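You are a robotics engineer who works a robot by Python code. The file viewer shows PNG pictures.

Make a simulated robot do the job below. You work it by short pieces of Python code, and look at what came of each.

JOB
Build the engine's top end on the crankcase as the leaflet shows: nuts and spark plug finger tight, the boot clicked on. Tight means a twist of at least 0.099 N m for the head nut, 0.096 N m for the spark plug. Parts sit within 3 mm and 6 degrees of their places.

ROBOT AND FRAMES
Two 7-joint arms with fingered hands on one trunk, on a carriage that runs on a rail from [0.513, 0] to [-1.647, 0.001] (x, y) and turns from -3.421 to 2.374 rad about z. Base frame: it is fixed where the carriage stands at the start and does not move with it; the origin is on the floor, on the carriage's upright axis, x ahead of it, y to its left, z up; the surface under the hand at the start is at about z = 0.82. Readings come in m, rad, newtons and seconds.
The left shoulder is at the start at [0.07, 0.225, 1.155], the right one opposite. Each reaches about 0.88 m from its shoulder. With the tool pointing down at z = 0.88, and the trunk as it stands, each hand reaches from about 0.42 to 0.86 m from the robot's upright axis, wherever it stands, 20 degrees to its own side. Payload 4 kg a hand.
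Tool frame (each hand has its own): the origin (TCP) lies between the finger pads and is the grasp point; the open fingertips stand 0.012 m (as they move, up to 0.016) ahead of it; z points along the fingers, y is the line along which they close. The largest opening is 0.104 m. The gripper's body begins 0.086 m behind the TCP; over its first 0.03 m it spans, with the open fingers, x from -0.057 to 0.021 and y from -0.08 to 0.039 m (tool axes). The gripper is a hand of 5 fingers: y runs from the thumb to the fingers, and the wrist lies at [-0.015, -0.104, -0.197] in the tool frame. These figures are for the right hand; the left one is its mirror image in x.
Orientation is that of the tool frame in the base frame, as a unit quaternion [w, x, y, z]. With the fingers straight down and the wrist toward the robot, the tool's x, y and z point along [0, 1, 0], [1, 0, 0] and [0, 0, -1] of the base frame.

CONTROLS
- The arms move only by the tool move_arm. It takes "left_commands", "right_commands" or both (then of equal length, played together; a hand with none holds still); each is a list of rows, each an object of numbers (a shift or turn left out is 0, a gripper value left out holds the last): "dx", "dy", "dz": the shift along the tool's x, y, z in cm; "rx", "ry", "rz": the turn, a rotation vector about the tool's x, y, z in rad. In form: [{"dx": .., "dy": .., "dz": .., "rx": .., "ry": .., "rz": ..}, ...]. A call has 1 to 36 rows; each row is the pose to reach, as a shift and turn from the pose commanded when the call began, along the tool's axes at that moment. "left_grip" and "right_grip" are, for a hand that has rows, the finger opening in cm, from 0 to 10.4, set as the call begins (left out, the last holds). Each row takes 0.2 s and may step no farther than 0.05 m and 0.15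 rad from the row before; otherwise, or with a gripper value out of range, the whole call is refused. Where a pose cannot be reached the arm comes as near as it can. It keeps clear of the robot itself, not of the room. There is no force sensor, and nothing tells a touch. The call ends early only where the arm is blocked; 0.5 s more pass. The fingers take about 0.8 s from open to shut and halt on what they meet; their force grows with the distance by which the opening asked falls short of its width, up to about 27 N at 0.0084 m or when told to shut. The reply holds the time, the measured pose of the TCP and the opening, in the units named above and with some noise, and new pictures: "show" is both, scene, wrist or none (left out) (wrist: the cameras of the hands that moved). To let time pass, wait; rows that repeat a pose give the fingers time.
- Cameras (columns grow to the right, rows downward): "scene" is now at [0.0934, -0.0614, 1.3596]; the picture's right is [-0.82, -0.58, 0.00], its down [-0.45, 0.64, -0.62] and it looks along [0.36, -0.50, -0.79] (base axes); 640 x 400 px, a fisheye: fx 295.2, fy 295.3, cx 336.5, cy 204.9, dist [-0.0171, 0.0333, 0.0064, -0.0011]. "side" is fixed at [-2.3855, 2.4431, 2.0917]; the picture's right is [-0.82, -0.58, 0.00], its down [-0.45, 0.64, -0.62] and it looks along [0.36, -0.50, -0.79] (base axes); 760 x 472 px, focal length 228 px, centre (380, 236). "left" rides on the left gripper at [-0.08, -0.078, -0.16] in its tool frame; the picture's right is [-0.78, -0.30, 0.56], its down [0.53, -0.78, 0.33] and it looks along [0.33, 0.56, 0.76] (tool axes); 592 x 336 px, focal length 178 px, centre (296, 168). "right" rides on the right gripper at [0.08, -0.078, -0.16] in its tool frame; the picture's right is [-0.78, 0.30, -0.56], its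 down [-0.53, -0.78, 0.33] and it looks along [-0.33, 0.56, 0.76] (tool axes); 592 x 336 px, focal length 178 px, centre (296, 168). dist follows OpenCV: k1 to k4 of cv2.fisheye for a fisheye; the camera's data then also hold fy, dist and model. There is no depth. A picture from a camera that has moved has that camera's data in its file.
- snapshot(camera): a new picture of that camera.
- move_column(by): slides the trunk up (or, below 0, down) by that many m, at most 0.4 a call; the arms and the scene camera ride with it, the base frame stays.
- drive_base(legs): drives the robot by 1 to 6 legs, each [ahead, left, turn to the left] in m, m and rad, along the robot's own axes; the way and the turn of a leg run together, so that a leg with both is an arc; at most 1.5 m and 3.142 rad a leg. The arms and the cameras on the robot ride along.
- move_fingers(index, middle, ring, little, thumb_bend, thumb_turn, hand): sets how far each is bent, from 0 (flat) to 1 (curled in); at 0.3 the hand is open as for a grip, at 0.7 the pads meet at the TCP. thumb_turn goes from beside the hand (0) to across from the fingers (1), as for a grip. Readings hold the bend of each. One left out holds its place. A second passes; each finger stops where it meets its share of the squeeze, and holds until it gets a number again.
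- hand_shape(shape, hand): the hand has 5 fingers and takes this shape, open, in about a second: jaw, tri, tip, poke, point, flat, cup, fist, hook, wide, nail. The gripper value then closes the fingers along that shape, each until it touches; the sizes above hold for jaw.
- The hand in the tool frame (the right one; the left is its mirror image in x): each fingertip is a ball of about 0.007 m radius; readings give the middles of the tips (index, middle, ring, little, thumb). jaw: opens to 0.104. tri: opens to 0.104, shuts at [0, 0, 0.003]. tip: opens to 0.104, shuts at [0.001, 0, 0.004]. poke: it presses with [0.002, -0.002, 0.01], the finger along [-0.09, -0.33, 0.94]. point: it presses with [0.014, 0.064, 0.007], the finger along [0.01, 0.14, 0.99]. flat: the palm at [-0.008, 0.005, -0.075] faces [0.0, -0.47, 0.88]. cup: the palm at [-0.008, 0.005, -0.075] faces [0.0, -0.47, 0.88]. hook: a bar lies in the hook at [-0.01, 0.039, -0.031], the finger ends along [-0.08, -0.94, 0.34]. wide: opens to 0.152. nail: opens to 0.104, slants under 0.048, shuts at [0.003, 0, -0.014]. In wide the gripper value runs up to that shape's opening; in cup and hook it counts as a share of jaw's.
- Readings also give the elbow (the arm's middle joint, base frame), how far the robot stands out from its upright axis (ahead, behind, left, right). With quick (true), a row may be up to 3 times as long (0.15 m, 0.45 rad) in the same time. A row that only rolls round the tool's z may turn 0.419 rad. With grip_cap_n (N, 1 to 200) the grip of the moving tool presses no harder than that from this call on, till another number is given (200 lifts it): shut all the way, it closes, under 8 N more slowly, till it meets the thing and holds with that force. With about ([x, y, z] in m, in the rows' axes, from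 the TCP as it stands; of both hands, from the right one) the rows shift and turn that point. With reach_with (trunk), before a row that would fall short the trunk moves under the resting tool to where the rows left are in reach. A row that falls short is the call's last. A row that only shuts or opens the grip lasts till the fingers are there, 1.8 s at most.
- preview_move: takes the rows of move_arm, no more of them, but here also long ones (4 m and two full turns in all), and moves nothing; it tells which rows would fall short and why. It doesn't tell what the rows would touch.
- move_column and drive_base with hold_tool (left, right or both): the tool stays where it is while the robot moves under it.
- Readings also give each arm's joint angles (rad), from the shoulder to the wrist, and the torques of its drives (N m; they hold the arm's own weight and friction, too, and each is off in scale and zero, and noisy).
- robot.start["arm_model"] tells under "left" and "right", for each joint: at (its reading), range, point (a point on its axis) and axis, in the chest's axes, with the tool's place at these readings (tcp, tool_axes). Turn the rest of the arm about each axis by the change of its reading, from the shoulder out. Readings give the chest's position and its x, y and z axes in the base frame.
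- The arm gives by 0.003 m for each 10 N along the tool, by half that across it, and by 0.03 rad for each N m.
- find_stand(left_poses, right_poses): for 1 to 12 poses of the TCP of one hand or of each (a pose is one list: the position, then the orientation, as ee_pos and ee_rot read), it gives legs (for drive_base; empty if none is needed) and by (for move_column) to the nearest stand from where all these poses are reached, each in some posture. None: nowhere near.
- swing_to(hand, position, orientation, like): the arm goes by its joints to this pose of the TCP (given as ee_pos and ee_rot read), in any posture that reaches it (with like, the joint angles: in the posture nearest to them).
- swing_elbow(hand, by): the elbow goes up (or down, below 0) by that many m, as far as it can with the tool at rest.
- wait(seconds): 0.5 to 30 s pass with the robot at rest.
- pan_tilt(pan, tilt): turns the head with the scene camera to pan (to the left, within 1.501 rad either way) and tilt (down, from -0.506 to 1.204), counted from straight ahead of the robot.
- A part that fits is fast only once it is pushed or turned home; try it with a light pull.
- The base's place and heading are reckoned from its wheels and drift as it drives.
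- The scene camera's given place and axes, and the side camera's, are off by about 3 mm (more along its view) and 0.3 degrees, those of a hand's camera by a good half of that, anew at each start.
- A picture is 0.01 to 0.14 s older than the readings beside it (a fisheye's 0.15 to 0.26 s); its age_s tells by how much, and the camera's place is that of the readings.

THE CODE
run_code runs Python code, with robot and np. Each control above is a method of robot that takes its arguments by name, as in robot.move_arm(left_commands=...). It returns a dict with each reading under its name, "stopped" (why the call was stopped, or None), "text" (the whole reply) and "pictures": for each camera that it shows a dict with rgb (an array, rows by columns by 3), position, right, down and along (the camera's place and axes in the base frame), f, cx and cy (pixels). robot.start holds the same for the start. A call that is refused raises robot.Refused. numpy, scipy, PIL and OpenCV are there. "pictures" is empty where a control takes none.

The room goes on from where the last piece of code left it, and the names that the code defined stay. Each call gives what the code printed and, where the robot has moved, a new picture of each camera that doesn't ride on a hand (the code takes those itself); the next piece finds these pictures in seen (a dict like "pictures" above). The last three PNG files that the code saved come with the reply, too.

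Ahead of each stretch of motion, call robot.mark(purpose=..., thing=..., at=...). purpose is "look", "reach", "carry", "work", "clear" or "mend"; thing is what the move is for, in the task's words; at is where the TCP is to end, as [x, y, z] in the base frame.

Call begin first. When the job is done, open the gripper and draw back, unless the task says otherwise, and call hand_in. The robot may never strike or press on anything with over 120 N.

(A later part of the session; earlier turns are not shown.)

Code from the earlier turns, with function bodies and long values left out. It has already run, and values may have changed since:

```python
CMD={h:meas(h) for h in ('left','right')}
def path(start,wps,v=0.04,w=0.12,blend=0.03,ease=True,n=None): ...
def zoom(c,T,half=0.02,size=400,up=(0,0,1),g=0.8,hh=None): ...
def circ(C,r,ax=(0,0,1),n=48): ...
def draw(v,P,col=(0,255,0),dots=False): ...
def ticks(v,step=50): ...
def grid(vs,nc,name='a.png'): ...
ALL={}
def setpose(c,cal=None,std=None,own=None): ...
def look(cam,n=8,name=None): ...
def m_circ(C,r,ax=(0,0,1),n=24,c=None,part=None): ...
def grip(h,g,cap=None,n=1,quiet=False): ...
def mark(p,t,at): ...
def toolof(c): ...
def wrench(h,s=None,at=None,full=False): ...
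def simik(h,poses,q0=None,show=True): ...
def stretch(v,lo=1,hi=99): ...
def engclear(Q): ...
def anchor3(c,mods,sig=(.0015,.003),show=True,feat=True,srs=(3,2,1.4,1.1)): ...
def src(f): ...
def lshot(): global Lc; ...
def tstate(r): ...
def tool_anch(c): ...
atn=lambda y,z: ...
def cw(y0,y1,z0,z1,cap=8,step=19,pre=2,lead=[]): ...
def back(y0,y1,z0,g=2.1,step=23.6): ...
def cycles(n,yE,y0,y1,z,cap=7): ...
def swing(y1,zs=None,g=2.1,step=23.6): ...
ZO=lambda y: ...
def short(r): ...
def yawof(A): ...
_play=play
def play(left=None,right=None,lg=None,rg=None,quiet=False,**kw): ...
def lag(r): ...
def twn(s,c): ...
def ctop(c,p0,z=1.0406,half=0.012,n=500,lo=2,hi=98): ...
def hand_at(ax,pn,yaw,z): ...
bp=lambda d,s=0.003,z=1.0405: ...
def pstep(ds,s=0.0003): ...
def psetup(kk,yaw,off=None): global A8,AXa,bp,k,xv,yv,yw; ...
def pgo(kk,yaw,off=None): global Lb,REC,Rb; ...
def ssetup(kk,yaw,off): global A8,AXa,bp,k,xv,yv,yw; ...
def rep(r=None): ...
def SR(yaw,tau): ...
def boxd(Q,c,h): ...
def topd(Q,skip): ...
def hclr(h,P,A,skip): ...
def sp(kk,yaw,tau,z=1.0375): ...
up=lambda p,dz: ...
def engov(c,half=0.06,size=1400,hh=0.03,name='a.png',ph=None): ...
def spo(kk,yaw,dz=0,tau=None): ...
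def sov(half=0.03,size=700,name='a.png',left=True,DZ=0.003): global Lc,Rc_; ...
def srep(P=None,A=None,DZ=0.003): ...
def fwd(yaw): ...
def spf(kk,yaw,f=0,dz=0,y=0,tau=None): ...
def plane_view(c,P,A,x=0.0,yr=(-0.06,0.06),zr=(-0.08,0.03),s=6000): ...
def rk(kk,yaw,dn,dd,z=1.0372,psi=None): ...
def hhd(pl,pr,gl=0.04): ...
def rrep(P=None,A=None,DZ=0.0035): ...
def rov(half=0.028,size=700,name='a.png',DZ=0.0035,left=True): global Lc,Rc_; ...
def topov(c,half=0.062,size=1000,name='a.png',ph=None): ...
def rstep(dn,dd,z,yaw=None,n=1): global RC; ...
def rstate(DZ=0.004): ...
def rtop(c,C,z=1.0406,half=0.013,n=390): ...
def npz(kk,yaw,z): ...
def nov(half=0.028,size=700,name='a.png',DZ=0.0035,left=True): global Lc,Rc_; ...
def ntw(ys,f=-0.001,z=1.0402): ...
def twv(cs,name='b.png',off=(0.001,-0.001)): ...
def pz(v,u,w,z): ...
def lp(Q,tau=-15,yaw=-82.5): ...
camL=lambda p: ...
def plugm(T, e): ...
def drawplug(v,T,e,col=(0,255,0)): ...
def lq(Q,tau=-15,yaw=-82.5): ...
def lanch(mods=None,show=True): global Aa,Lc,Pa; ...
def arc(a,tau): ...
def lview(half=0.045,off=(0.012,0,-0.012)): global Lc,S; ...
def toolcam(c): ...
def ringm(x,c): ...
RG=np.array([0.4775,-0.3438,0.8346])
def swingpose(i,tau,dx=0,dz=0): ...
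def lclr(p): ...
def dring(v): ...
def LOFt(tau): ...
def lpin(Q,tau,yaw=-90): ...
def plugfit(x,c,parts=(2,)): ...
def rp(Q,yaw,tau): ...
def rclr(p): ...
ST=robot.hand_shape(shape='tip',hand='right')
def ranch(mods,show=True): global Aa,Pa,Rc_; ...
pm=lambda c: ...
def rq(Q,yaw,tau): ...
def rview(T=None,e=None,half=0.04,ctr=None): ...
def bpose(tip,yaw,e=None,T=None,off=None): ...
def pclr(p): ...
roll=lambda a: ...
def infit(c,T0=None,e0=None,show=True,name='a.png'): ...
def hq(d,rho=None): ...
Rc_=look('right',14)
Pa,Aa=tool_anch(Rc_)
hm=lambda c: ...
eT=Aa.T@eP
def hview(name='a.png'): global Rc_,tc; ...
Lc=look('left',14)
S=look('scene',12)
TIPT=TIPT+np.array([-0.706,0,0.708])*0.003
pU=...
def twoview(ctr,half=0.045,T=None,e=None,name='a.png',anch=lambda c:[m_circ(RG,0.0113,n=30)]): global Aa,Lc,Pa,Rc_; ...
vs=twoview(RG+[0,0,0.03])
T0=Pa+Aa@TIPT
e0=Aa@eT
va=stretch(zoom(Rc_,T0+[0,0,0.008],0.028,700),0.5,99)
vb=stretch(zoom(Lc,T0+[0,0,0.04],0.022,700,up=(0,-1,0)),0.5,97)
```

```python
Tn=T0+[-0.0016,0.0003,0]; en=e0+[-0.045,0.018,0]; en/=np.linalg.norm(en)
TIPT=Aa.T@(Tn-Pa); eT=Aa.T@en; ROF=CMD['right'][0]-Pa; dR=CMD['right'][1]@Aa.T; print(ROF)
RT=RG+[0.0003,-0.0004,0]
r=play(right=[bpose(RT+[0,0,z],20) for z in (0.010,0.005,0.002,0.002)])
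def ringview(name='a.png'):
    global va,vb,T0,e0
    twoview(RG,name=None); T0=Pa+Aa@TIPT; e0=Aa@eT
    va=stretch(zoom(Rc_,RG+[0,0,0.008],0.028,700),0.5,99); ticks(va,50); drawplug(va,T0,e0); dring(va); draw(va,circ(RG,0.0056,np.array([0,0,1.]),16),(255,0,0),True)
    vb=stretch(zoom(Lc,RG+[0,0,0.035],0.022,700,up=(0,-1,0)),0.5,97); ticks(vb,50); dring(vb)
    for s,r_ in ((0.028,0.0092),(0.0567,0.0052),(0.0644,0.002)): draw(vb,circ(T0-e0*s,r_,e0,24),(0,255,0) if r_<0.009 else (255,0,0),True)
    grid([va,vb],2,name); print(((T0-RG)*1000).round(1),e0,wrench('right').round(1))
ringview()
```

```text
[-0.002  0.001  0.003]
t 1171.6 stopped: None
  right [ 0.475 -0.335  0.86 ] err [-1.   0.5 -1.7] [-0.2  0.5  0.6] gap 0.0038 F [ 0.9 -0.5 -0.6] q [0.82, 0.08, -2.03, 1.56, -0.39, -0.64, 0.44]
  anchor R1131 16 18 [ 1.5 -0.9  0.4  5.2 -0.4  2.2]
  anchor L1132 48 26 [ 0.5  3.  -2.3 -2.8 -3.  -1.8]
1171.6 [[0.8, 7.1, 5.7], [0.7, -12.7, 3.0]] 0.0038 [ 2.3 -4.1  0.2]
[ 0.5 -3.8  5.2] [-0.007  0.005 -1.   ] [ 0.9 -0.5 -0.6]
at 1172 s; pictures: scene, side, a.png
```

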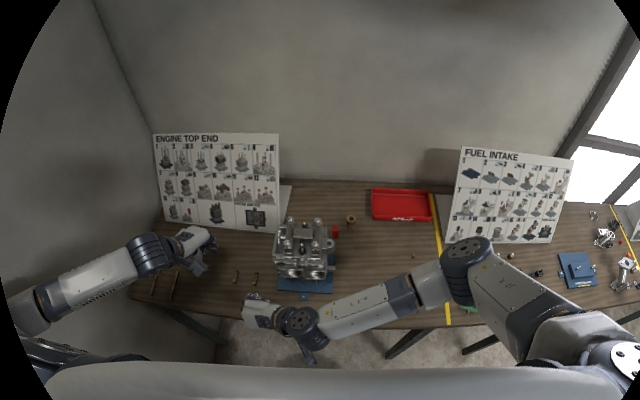

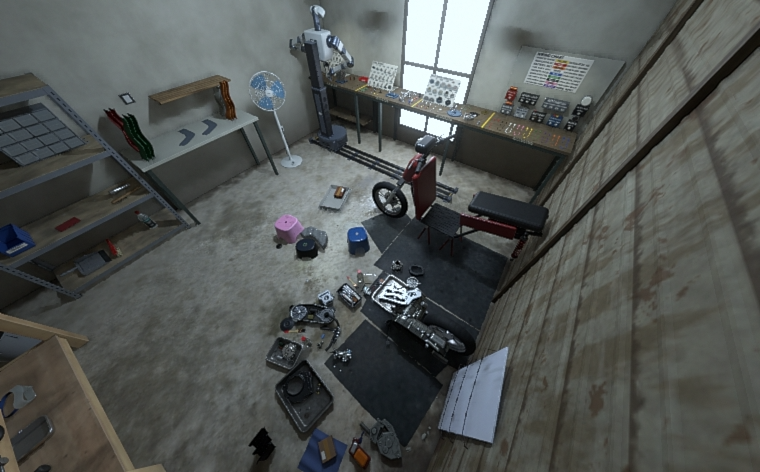

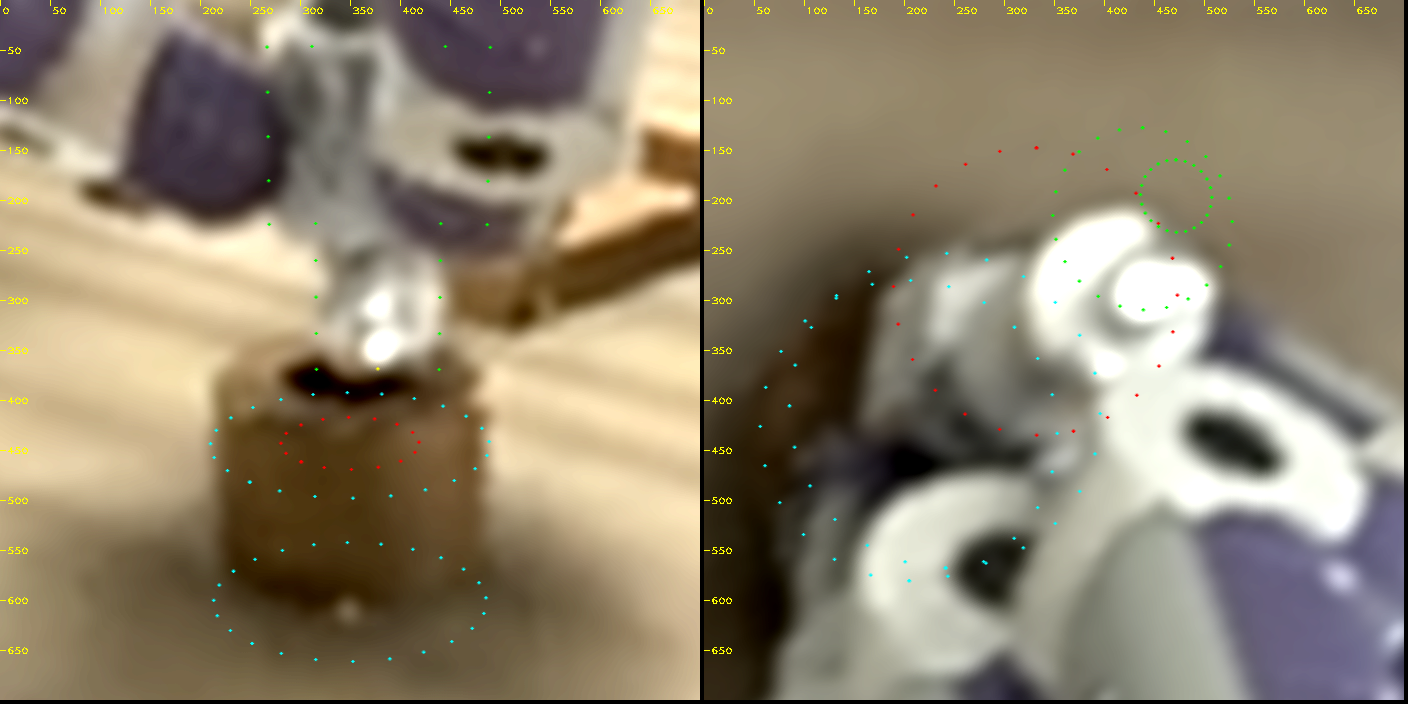

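```python
ownLk=ALL['L1130']['own'].copy(); ownRk=ALL['R1129']['own'].copy()
def ringview(name='a.png',new=True):
    global va,vb,T0,e0,Rc_,Lc,Pa,Aa
    if new: Rc_=look('right',14); Lc=look('left',14)
    Rc_['own']=ownRk.copy(); setpose(Rc_); Lc['own']=ownLk.copy(); setpose(Lc); Pa,Aa=tool_anch(Rc_); T0=Pa+Aa@TIPT; e0=Aa@eT
    va=stretch(zoom(Rc_,RG+[0,0,0.008],0.028,700),0.5,99); ticks(va,50); drawplug(va,T0,e0); dring(va); draw(va,circ(RG,0.0056,np.array([0,0,1.]),16),(255,0,0),True)
    vb=stretch(zoom(Lc,RG+[0,0,0.035],0.04,700,up=(0,-1,0)),0.5,99); ticks(vb,50); dring(vb)
    for s,r_ in ((0.028,0.0092),(0.0567,0.0052),(0.0644,0.002)): draw(vb,circ(T0-e0*s,r_,e0,24),(0,255,0) if r_<0.009 else (255,0,0),True)
    grid([va,vb],2,name); print(ST['t'],((T0-RG)*1000).round(1),e0,wrench('right').round(1),(np.array(ST['right_fingertips'])[[0,4]]*1000).round(1).tolist())
ringview(new=False); print(ALL['L1130']['raw'][0],Lc['raw'][0])
```

```text
1171.6 [-1.9 -0.7  2.6] [-0.005 -0.004 -1.   ] [ 0.9 -0.5 -0.6] [[0.8, 7.1, 5.7], [0.7, -12.7, 3.0]]
[ 0.532 -0.32   1.11 ] [ 0.532 -0.319  1.11 ]
at 1172 s; pictures: a.png
```

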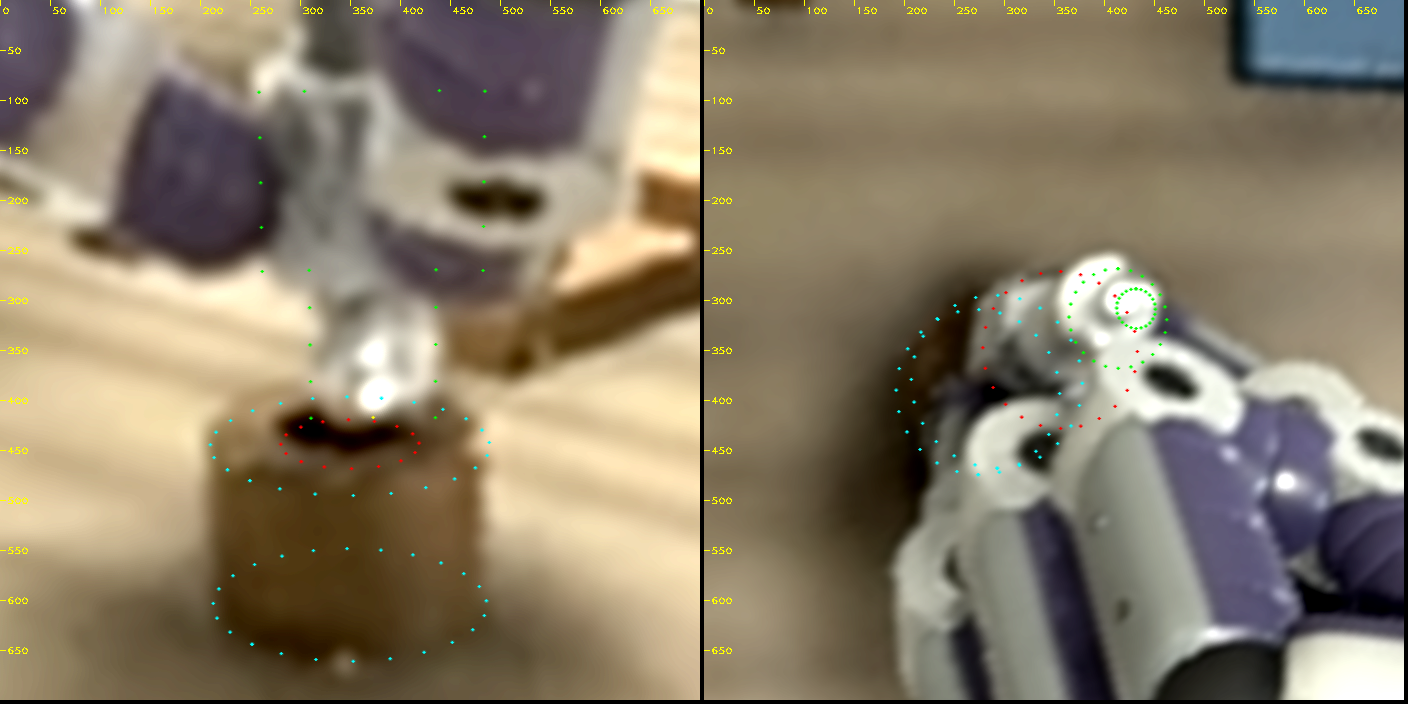

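```python
ringview()
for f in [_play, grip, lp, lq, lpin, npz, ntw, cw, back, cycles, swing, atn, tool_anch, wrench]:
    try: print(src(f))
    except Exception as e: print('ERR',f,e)
```

```text
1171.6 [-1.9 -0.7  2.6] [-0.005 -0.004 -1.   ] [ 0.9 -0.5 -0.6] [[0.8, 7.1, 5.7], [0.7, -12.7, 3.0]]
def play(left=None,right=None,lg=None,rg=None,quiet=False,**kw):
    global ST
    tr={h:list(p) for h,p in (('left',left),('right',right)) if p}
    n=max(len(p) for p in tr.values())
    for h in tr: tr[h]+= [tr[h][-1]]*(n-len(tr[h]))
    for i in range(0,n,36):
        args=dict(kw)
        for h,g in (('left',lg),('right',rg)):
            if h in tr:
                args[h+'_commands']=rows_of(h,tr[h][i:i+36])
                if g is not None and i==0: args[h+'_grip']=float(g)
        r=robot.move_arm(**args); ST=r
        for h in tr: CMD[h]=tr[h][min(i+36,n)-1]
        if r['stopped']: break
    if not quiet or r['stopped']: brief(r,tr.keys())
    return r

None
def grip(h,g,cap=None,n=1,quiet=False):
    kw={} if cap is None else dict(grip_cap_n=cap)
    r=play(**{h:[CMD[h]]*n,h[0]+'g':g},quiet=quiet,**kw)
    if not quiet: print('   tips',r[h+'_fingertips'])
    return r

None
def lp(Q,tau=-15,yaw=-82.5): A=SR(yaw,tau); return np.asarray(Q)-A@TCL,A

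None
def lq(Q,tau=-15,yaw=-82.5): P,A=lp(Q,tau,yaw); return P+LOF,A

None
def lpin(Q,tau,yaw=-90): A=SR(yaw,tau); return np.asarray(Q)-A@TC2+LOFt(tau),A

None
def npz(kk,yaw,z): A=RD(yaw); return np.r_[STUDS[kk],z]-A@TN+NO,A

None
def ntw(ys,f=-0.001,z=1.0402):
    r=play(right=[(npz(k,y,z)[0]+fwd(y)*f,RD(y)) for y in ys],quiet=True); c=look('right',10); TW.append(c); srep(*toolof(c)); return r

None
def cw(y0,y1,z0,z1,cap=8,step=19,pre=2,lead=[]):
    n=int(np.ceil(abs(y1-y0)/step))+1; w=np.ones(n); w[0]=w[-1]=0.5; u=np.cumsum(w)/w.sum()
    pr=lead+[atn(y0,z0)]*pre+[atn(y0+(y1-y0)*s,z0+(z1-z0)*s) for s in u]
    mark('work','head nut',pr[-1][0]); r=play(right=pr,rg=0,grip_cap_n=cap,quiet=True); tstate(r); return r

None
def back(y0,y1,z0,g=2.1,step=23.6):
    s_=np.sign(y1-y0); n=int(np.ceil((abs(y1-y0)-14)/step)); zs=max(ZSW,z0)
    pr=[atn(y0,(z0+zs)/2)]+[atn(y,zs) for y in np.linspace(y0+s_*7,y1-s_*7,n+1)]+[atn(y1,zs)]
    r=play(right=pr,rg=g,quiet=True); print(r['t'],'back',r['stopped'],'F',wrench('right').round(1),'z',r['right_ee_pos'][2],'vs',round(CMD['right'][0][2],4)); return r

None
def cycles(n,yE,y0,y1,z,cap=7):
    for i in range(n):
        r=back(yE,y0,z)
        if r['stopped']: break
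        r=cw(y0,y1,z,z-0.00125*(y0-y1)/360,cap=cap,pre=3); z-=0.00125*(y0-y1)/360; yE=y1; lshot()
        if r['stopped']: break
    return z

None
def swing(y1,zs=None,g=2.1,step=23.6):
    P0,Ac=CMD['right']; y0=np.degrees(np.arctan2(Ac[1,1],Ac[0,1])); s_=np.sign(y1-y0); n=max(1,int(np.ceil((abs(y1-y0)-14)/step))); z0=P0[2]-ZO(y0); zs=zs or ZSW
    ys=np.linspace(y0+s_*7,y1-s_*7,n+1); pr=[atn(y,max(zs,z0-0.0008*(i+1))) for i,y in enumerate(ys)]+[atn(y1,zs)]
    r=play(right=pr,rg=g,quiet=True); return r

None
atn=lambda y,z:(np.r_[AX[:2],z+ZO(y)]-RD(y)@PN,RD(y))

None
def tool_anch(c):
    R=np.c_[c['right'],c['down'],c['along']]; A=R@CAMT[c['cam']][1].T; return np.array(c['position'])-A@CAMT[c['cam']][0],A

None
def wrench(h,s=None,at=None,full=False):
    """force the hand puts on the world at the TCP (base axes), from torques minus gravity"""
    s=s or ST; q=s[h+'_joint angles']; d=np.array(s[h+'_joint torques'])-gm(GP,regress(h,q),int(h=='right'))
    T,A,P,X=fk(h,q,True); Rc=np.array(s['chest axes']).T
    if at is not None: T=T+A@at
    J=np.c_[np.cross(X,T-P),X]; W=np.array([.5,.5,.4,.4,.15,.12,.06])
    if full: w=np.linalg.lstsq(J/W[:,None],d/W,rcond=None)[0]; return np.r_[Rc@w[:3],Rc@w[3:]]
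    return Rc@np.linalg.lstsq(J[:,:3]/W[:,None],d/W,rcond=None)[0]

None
at 1172 s; pictures: a.png
```

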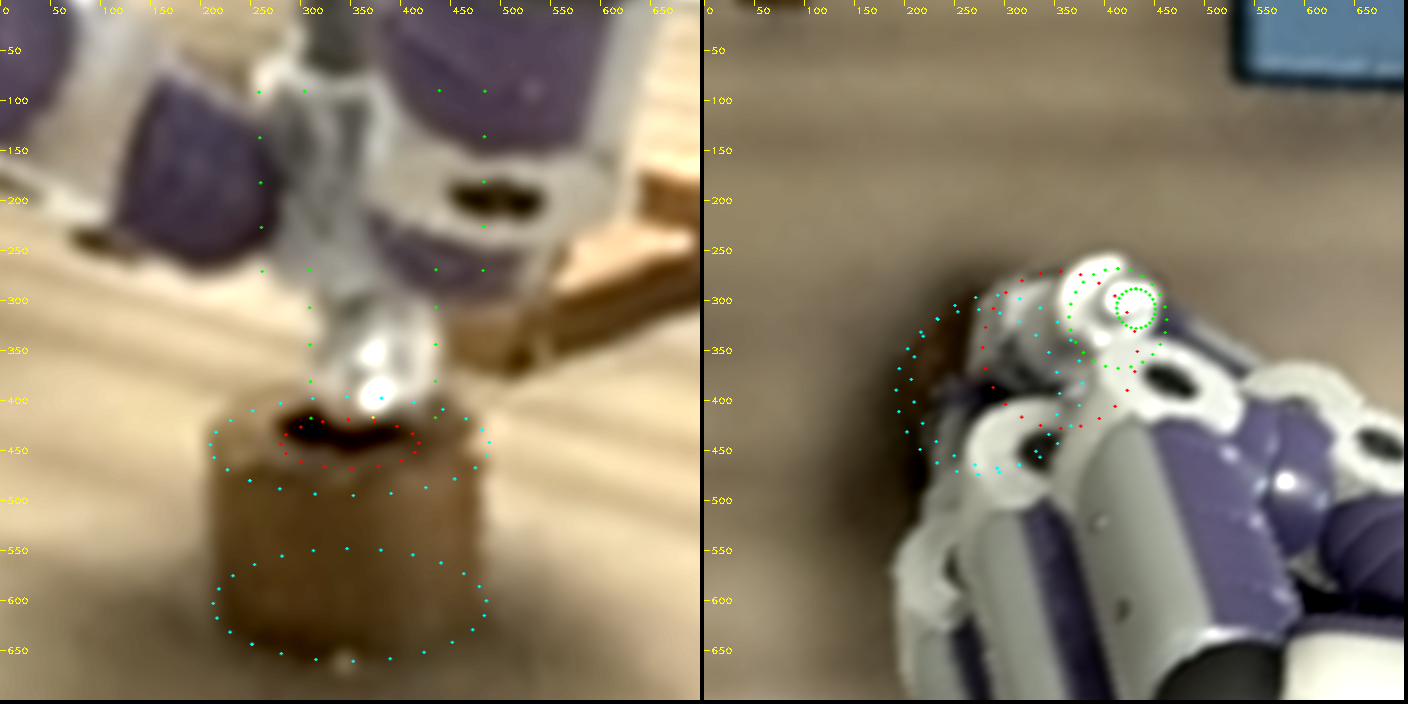

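```python
P,A=CMD['right']; d=np.array([0.73,0.68,0])*0.0033
mark('mend','spark plug',P+d+[0,0,-0.012])
r=play(right=[(P+d*0.6,A),(P+d+[0,0,-0.0005],A)],quiet=True); ringview()
```

```text
1172.5 [0.3 2.9 0.7] [-0.005 -0.004 -1.   ] [ 0.3 -0.4  0. ] [[0.8, 7.1, 5.7], [0.7, -12.7, 3.0]]
at 1173 s; pictures: scene, side, a.png
```

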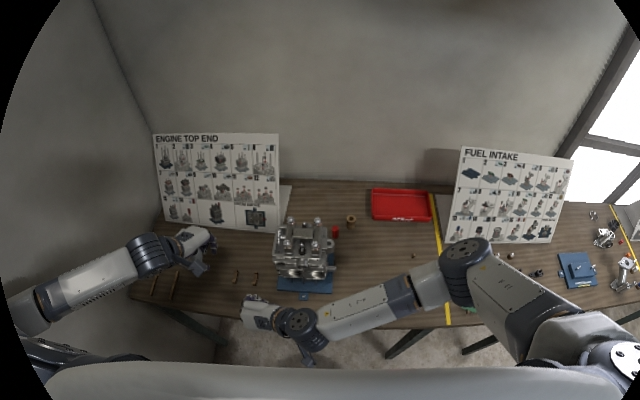

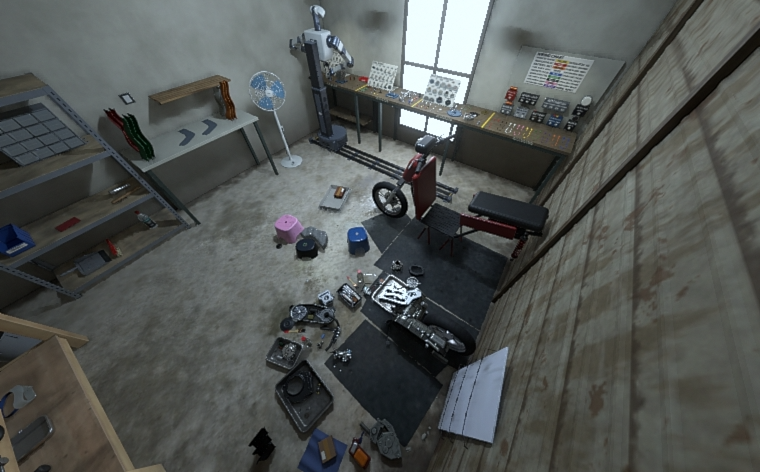

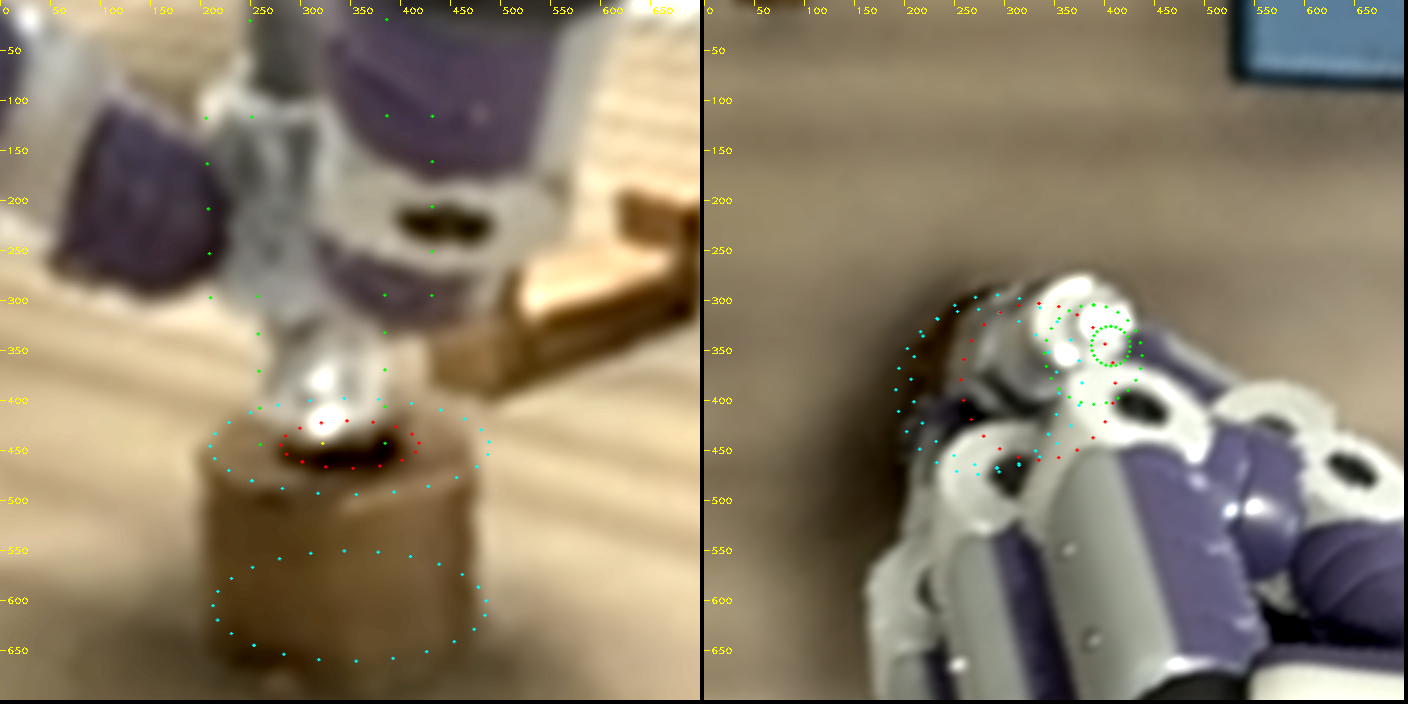

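```python
P,A=CMD['right']; d=-np.array([0.73,0.68,0])*0.0013
r=play(right=[(P+d+[0,0,-0.001],A),(P+d+[0,0,-0.003],A)],quiet=True); ringview()
```

```text
1173.2 [ 0.5  1.  -1. ] [-0.007 -0.005 -1.   ] [-0.9  0.3  0.8] [[0.8, 7.1, 5.7], [0.7, -12.7, 3.0]]
at 1173 s; pictures: scene, side, a.png
```

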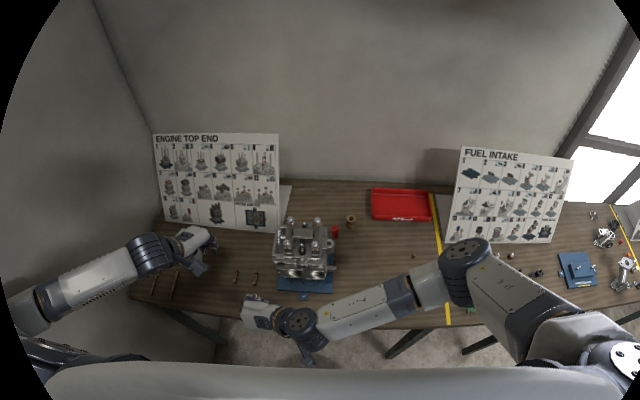

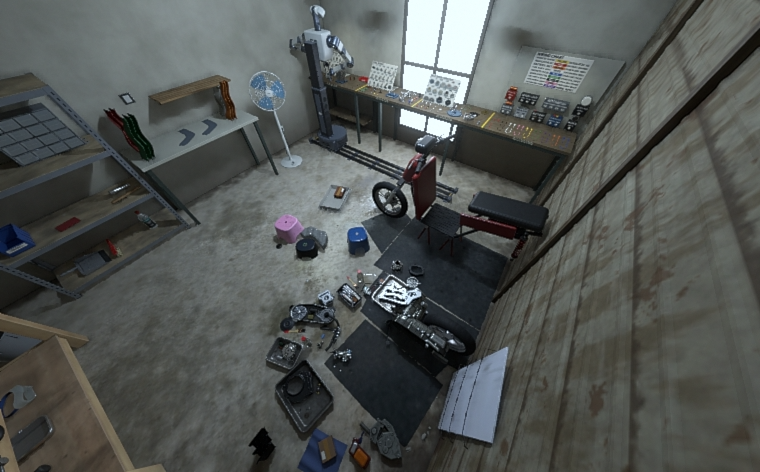

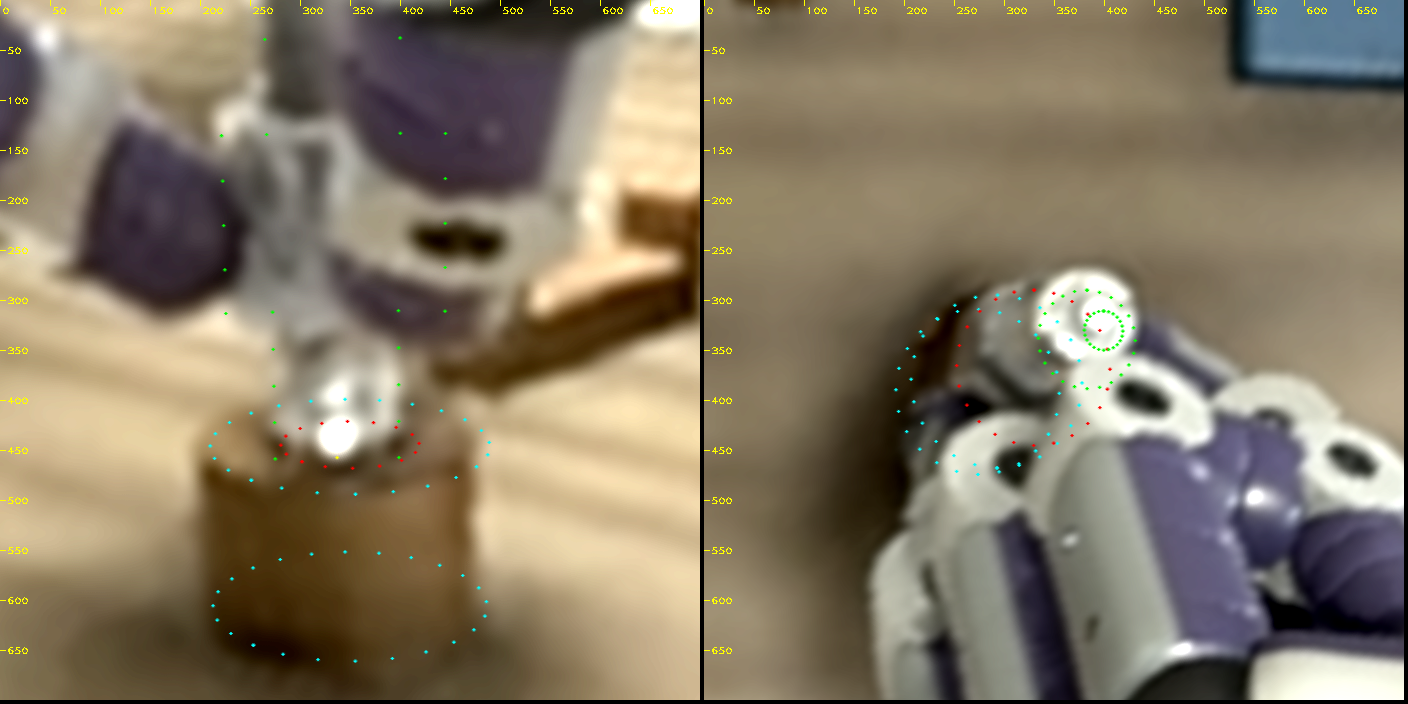

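```python
P,A=CMD['right']
r=play(right=[(P+[0,0,-0.002],A),(P+[0,0,-0.004],A)],quiet=True); ringview()
```

```text
1173.8 [ 1.5  2.7 -5.5] [-0.006 -0.004 -1.   ] [ 1.8 -0.4 -0.8] [[0.7, 8.8, 4.7], [0.7, -12.7, 3.0]]
at 1174 s; pictures: scene, side, a.png
```

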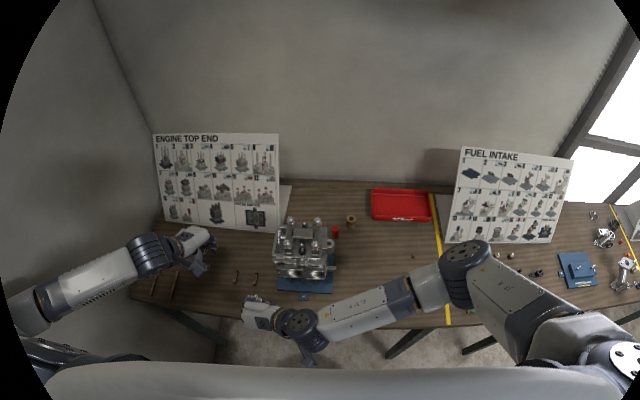

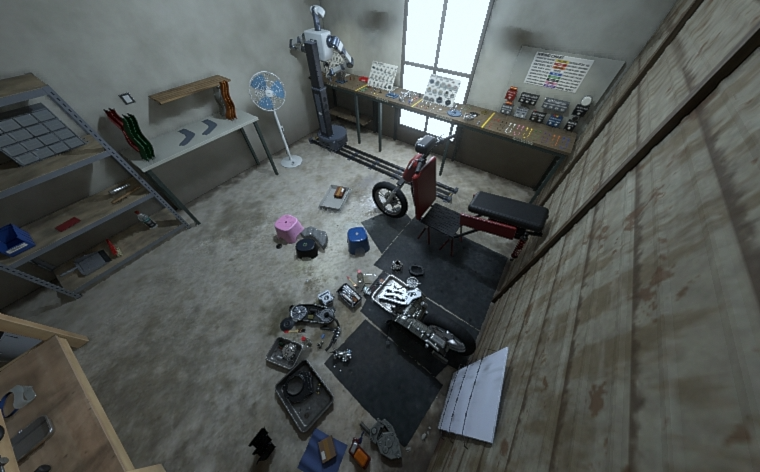

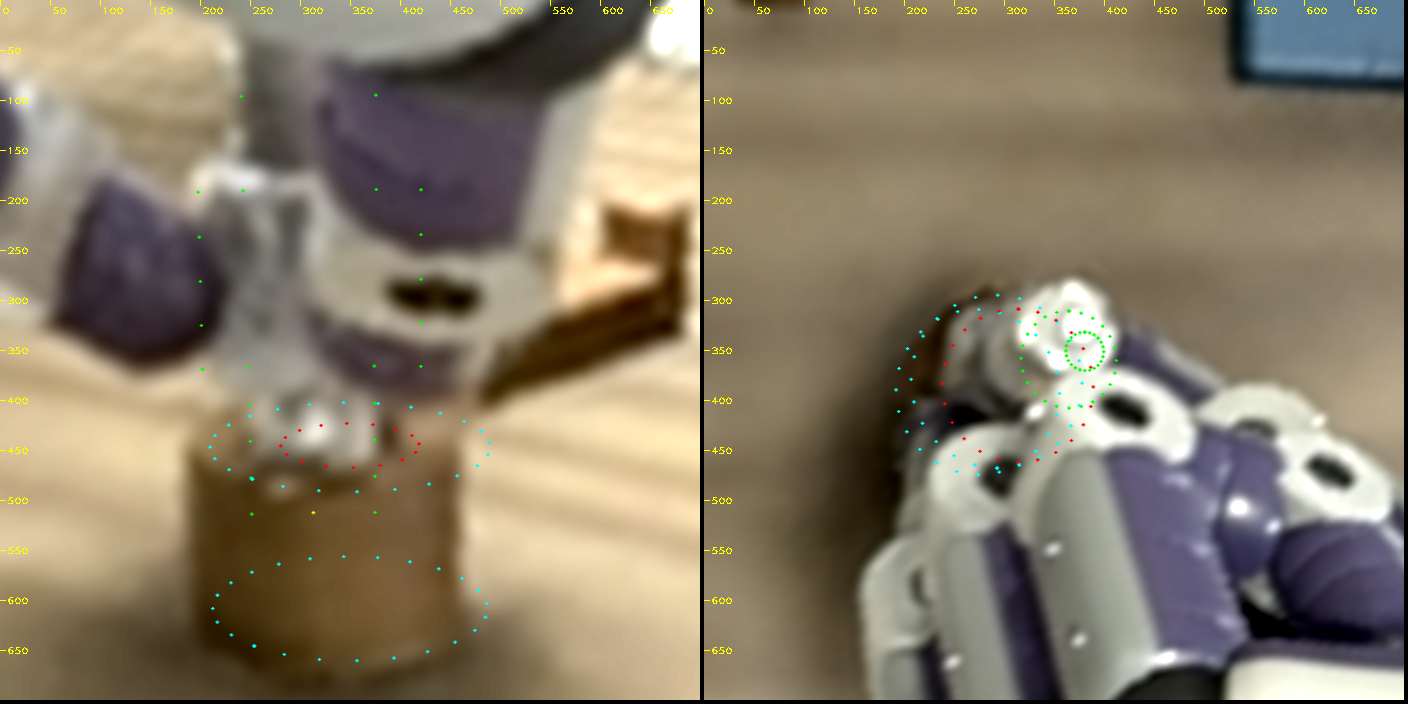

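```python
P,A=CMD['right']; d=-np.array([0.73,0.68,0])*0.0008
r=play(right=[(P+d+[0,0,-0.002],A)],quiet=True); print(wrench('right').round(1),r['right_fingertips'])
r=grip('right',2.4,cap=7,n=2); ringview()
```

```text
[0.5 0.1 0.3] [[0.0007, 0.0088, 0.0047], [-0.0079, -0.0017, -0.059], [-0.0245, -0.0036, -0.0653], [-0.0381, -0.0055, -0.0695], [0.0007, -0.0127, 0.003]]
t 1176.0 stopped: None
  right [ 0.478 -0.334  0.85 ] err [ 0.9  0.7 -2.7] [-0.1  0.4  0.4] gap 0.0224 F [-2.   0.5  1.6] q [0.79, 0.07, -2.02, 1.52, -0.42, -0.63, 0.44]
   tips [[0.0005, 0.019, 0.005], [-0.0091, -0.003, -0.0489], [-0.025, -0.0071, -0.0566], [-0.0355, -0.0086, -0.062], [-0.0002, -0.02, 0.003]]
1176.0 [ 0.4  2.8 -8.9] [-0.006 -0.004 -1.   ] [-2.   0.5  1.6] [[0.5, 19.0, 5.0], [-0.2, -20.0, 3.0]]
at 1176 s; pictures: scene, side, a.png
```

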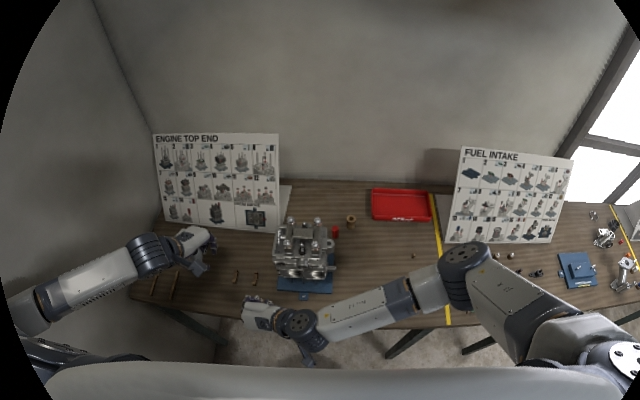

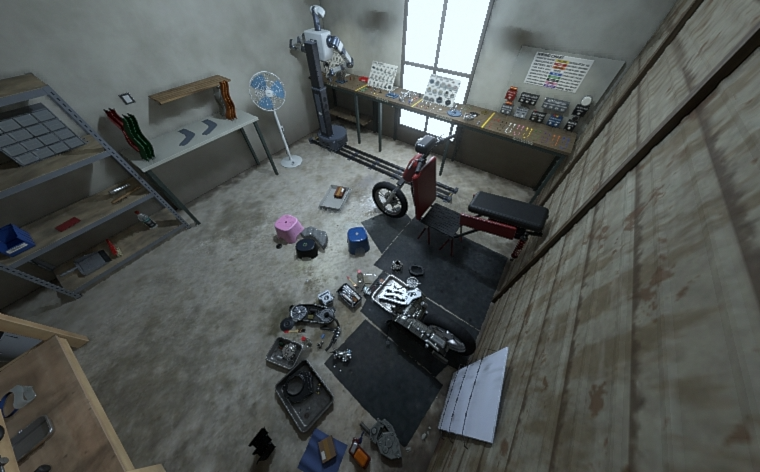

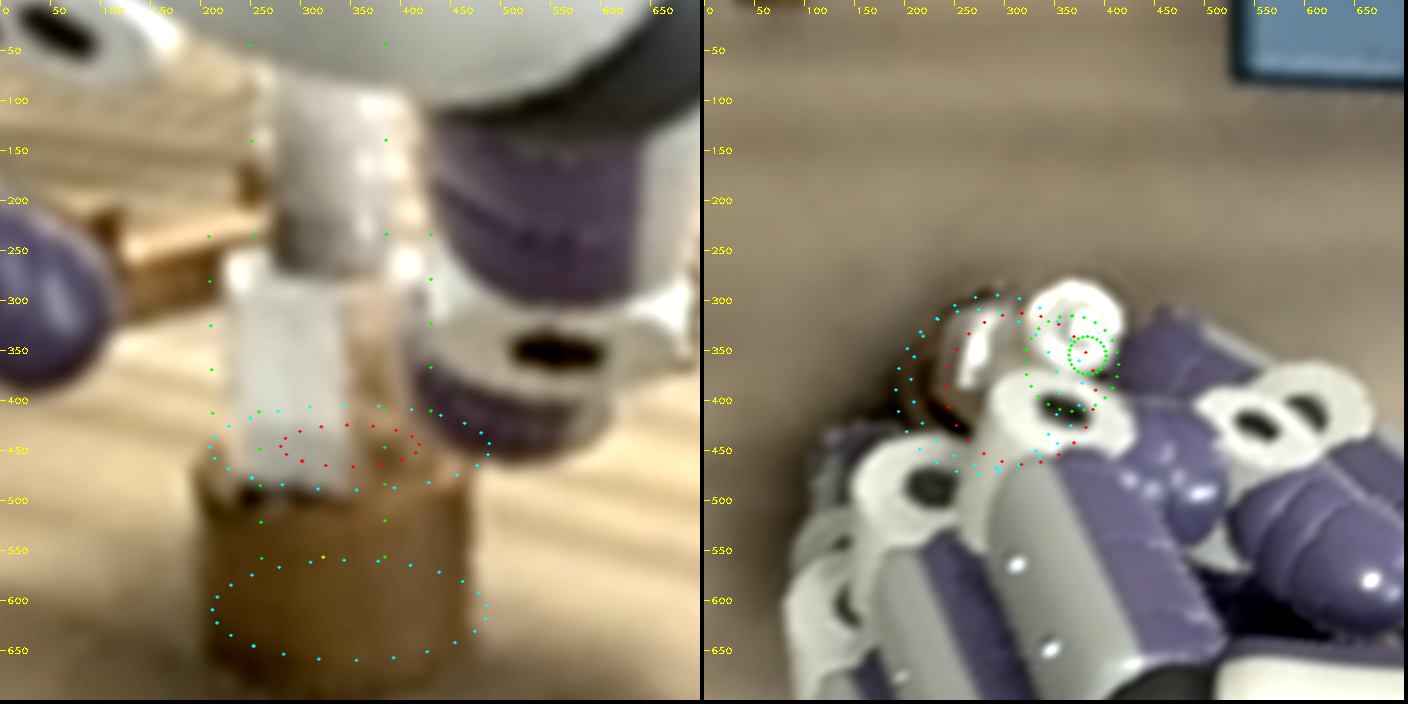

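```python
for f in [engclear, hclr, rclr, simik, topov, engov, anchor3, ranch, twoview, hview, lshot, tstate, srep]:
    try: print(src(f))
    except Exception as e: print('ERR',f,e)
print(ST.keys()); print(ST['text'][:1800])
seenk=set()
for n,p in ALL.items():
    s=p.get('st')
    if not s: continue
    for h in ('left','right'):
        sh=s.get(h+'_hand shape') or s.get(h+'_shape') or s.get(h+'_hand_shape')
        if sh=='tri':
            t=np.array(s[h+'_fingertips']); key=(h,round(t[0,1]-t[4,1],3))
            if key not in seenk: seenk.add(key); print(n,h,(t*1000).round(1).tolist())
```

```text
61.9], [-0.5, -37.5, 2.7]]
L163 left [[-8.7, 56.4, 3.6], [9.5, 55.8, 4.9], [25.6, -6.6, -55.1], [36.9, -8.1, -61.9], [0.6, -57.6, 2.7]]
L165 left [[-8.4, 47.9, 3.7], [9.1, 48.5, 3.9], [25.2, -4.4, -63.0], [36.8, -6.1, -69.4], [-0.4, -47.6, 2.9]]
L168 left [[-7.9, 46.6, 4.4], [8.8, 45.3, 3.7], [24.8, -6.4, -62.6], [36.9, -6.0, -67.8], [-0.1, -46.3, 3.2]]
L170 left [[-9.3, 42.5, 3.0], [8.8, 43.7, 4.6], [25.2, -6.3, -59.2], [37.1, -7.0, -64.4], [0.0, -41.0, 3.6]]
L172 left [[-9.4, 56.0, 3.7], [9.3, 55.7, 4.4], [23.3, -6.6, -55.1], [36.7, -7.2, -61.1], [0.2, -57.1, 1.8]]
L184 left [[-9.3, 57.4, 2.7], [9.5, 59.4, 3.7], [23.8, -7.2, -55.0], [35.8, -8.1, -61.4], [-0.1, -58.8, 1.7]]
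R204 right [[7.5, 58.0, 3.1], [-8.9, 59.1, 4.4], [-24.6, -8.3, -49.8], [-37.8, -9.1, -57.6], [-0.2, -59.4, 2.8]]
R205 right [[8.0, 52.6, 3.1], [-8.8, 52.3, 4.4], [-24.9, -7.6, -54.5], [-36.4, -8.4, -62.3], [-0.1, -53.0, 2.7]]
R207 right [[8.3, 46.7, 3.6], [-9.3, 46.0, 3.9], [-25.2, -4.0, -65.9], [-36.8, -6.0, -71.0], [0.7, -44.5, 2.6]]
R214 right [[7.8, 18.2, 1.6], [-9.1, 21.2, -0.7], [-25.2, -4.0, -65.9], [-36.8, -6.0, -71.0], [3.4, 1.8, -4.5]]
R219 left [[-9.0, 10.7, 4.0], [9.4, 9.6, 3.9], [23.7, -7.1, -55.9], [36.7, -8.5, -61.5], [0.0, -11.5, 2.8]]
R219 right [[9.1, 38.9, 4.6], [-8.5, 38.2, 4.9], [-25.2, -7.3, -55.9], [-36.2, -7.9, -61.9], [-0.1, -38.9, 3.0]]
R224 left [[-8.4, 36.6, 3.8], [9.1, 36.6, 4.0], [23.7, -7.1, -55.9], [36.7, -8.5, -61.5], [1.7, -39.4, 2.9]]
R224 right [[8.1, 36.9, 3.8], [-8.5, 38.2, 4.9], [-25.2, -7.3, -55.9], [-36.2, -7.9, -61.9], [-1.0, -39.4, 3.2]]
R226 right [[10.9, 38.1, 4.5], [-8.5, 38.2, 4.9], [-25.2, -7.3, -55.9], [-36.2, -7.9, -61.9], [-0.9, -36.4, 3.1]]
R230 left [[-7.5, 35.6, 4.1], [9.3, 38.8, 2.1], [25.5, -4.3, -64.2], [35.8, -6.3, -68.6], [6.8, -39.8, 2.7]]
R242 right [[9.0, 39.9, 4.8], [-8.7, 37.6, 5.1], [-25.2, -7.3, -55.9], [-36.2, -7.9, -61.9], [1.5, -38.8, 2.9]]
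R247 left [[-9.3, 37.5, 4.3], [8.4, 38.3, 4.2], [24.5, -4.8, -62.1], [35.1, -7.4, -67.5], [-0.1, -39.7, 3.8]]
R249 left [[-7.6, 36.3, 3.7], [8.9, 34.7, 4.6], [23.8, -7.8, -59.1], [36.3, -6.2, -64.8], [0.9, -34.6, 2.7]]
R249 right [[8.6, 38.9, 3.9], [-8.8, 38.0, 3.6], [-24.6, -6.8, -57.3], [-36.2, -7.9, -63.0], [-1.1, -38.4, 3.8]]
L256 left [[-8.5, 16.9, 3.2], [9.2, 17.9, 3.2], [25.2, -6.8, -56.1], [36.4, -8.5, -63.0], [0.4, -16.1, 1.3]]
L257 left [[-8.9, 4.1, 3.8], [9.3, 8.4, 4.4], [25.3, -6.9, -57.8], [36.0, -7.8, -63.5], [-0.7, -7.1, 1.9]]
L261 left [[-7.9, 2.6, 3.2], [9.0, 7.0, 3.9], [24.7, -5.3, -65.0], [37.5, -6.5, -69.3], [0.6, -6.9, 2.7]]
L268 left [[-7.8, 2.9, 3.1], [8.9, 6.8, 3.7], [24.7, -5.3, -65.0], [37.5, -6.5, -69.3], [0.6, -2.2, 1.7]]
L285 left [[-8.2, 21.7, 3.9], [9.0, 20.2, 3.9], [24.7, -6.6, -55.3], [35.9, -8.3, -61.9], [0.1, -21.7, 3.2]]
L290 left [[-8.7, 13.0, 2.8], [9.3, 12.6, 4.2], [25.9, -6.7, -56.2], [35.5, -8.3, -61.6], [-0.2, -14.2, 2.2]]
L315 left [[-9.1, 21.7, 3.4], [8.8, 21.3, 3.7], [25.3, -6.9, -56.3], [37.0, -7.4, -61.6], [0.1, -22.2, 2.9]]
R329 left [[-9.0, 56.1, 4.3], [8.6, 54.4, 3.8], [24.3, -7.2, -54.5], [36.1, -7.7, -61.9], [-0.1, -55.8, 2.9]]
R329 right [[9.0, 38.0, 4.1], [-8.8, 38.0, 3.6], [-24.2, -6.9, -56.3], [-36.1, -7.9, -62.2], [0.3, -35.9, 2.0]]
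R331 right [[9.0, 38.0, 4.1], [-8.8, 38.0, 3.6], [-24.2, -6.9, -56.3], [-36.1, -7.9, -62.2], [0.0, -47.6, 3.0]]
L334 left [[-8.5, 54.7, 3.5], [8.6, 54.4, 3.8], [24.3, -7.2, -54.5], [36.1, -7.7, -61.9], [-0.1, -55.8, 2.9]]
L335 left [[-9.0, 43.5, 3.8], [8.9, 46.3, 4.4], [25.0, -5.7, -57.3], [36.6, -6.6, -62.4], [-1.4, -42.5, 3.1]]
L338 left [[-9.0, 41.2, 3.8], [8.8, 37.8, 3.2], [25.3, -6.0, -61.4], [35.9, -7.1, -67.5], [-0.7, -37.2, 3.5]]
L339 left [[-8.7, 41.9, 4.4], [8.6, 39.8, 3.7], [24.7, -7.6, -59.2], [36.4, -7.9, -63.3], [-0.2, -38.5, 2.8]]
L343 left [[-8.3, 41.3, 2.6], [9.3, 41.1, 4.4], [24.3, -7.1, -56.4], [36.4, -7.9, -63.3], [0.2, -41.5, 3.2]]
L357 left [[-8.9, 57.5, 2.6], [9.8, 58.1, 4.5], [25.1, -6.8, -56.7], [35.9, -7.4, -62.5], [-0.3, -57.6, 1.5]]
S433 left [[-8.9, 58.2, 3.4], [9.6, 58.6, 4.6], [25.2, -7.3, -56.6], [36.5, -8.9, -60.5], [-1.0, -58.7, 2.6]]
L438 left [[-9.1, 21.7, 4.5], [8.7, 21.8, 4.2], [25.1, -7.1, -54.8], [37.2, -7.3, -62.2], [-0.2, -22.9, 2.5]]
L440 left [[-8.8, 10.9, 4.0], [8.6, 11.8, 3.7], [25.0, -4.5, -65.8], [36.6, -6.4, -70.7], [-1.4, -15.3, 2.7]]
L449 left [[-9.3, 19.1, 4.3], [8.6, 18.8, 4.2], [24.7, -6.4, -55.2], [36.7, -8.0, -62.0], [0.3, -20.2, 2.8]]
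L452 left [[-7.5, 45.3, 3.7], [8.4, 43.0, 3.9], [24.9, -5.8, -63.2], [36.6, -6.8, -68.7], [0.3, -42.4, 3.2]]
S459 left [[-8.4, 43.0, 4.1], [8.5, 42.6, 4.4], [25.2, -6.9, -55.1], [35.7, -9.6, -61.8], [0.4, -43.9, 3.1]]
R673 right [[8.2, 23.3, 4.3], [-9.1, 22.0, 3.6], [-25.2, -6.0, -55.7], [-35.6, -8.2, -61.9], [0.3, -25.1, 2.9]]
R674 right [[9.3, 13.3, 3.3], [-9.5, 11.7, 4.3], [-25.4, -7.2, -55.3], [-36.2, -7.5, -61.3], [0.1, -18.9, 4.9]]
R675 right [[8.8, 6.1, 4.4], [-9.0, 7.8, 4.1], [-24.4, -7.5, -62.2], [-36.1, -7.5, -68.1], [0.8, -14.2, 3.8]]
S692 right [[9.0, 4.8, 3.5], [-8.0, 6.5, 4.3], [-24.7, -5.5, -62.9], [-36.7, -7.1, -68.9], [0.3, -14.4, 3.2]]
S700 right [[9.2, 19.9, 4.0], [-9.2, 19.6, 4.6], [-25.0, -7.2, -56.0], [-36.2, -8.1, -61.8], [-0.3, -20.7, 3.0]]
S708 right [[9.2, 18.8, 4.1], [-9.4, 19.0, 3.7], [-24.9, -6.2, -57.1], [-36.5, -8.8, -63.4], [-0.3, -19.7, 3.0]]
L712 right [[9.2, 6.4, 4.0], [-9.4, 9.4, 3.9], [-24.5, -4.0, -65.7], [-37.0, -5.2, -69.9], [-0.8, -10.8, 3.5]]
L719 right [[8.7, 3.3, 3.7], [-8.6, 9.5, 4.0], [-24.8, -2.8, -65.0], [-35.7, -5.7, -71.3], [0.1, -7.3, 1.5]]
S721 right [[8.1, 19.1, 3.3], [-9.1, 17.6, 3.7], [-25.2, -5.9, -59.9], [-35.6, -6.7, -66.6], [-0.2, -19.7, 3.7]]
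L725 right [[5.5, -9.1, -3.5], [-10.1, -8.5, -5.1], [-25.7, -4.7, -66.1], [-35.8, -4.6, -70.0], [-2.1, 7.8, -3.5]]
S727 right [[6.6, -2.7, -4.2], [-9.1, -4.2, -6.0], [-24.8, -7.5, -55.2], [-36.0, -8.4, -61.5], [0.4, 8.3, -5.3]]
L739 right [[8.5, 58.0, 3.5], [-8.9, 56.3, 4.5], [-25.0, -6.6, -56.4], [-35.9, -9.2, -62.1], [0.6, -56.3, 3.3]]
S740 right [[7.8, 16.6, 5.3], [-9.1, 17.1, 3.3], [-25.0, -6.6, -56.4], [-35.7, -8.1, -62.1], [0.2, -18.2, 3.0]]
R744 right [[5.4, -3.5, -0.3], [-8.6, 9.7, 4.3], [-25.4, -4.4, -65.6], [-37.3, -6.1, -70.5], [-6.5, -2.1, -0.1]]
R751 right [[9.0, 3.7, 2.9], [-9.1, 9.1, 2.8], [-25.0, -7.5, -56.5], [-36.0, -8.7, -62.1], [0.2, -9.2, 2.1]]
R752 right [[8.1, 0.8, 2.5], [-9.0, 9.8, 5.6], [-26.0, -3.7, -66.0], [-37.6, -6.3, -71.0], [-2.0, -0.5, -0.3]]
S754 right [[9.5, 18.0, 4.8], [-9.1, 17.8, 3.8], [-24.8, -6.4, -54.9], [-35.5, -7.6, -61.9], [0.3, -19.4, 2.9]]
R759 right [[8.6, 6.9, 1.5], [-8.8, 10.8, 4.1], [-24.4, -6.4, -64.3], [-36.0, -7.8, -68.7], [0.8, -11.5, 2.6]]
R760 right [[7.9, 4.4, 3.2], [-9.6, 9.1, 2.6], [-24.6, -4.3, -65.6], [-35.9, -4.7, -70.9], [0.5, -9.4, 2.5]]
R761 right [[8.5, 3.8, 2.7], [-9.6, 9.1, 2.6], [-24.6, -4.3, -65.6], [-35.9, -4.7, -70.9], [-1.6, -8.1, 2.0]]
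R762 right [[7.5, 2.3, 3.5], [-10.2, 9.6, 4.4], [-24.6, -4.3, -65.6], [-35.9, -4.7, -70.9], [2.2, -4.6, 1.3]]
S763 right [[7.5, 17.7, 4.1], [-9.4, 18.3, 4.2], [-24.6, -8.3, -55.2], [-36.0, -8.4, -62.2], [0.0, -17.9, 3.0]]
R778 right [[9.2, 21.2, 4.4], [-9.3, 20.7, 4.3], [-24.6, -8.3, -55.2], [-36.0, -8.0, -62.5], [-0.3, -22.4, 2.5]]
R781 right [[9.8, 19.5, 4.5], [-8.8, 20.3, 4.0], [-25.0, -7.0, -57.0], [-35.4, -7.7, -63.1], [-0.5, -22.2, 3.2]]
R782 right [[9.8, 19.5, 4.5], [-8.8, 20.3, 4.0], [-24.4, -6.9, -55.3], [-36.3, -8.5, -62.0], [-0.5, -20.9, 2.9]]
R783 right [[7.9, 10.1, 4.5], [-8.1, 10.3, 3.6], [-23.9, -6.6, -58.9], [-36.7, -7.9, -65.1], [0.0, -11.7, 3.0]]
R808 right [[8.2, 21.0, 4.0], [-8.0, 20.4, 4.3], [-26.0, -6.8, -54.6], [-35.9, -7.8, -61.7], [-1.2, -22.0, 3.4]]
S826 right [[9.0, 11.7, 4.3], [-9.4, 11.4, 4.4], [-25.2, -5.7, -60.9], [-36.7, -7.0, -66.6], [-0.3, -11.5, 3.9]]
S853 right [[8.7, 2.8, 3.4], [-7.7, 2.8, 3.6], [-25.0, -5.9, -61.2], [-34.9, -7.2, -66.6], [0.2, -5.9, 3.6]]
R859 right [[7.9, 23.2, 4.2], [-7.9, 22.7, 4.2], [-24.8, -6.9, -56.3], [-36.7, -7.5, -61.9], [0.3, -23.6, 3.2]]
at 1176 s; pictures: none, as the robot has not moved
```

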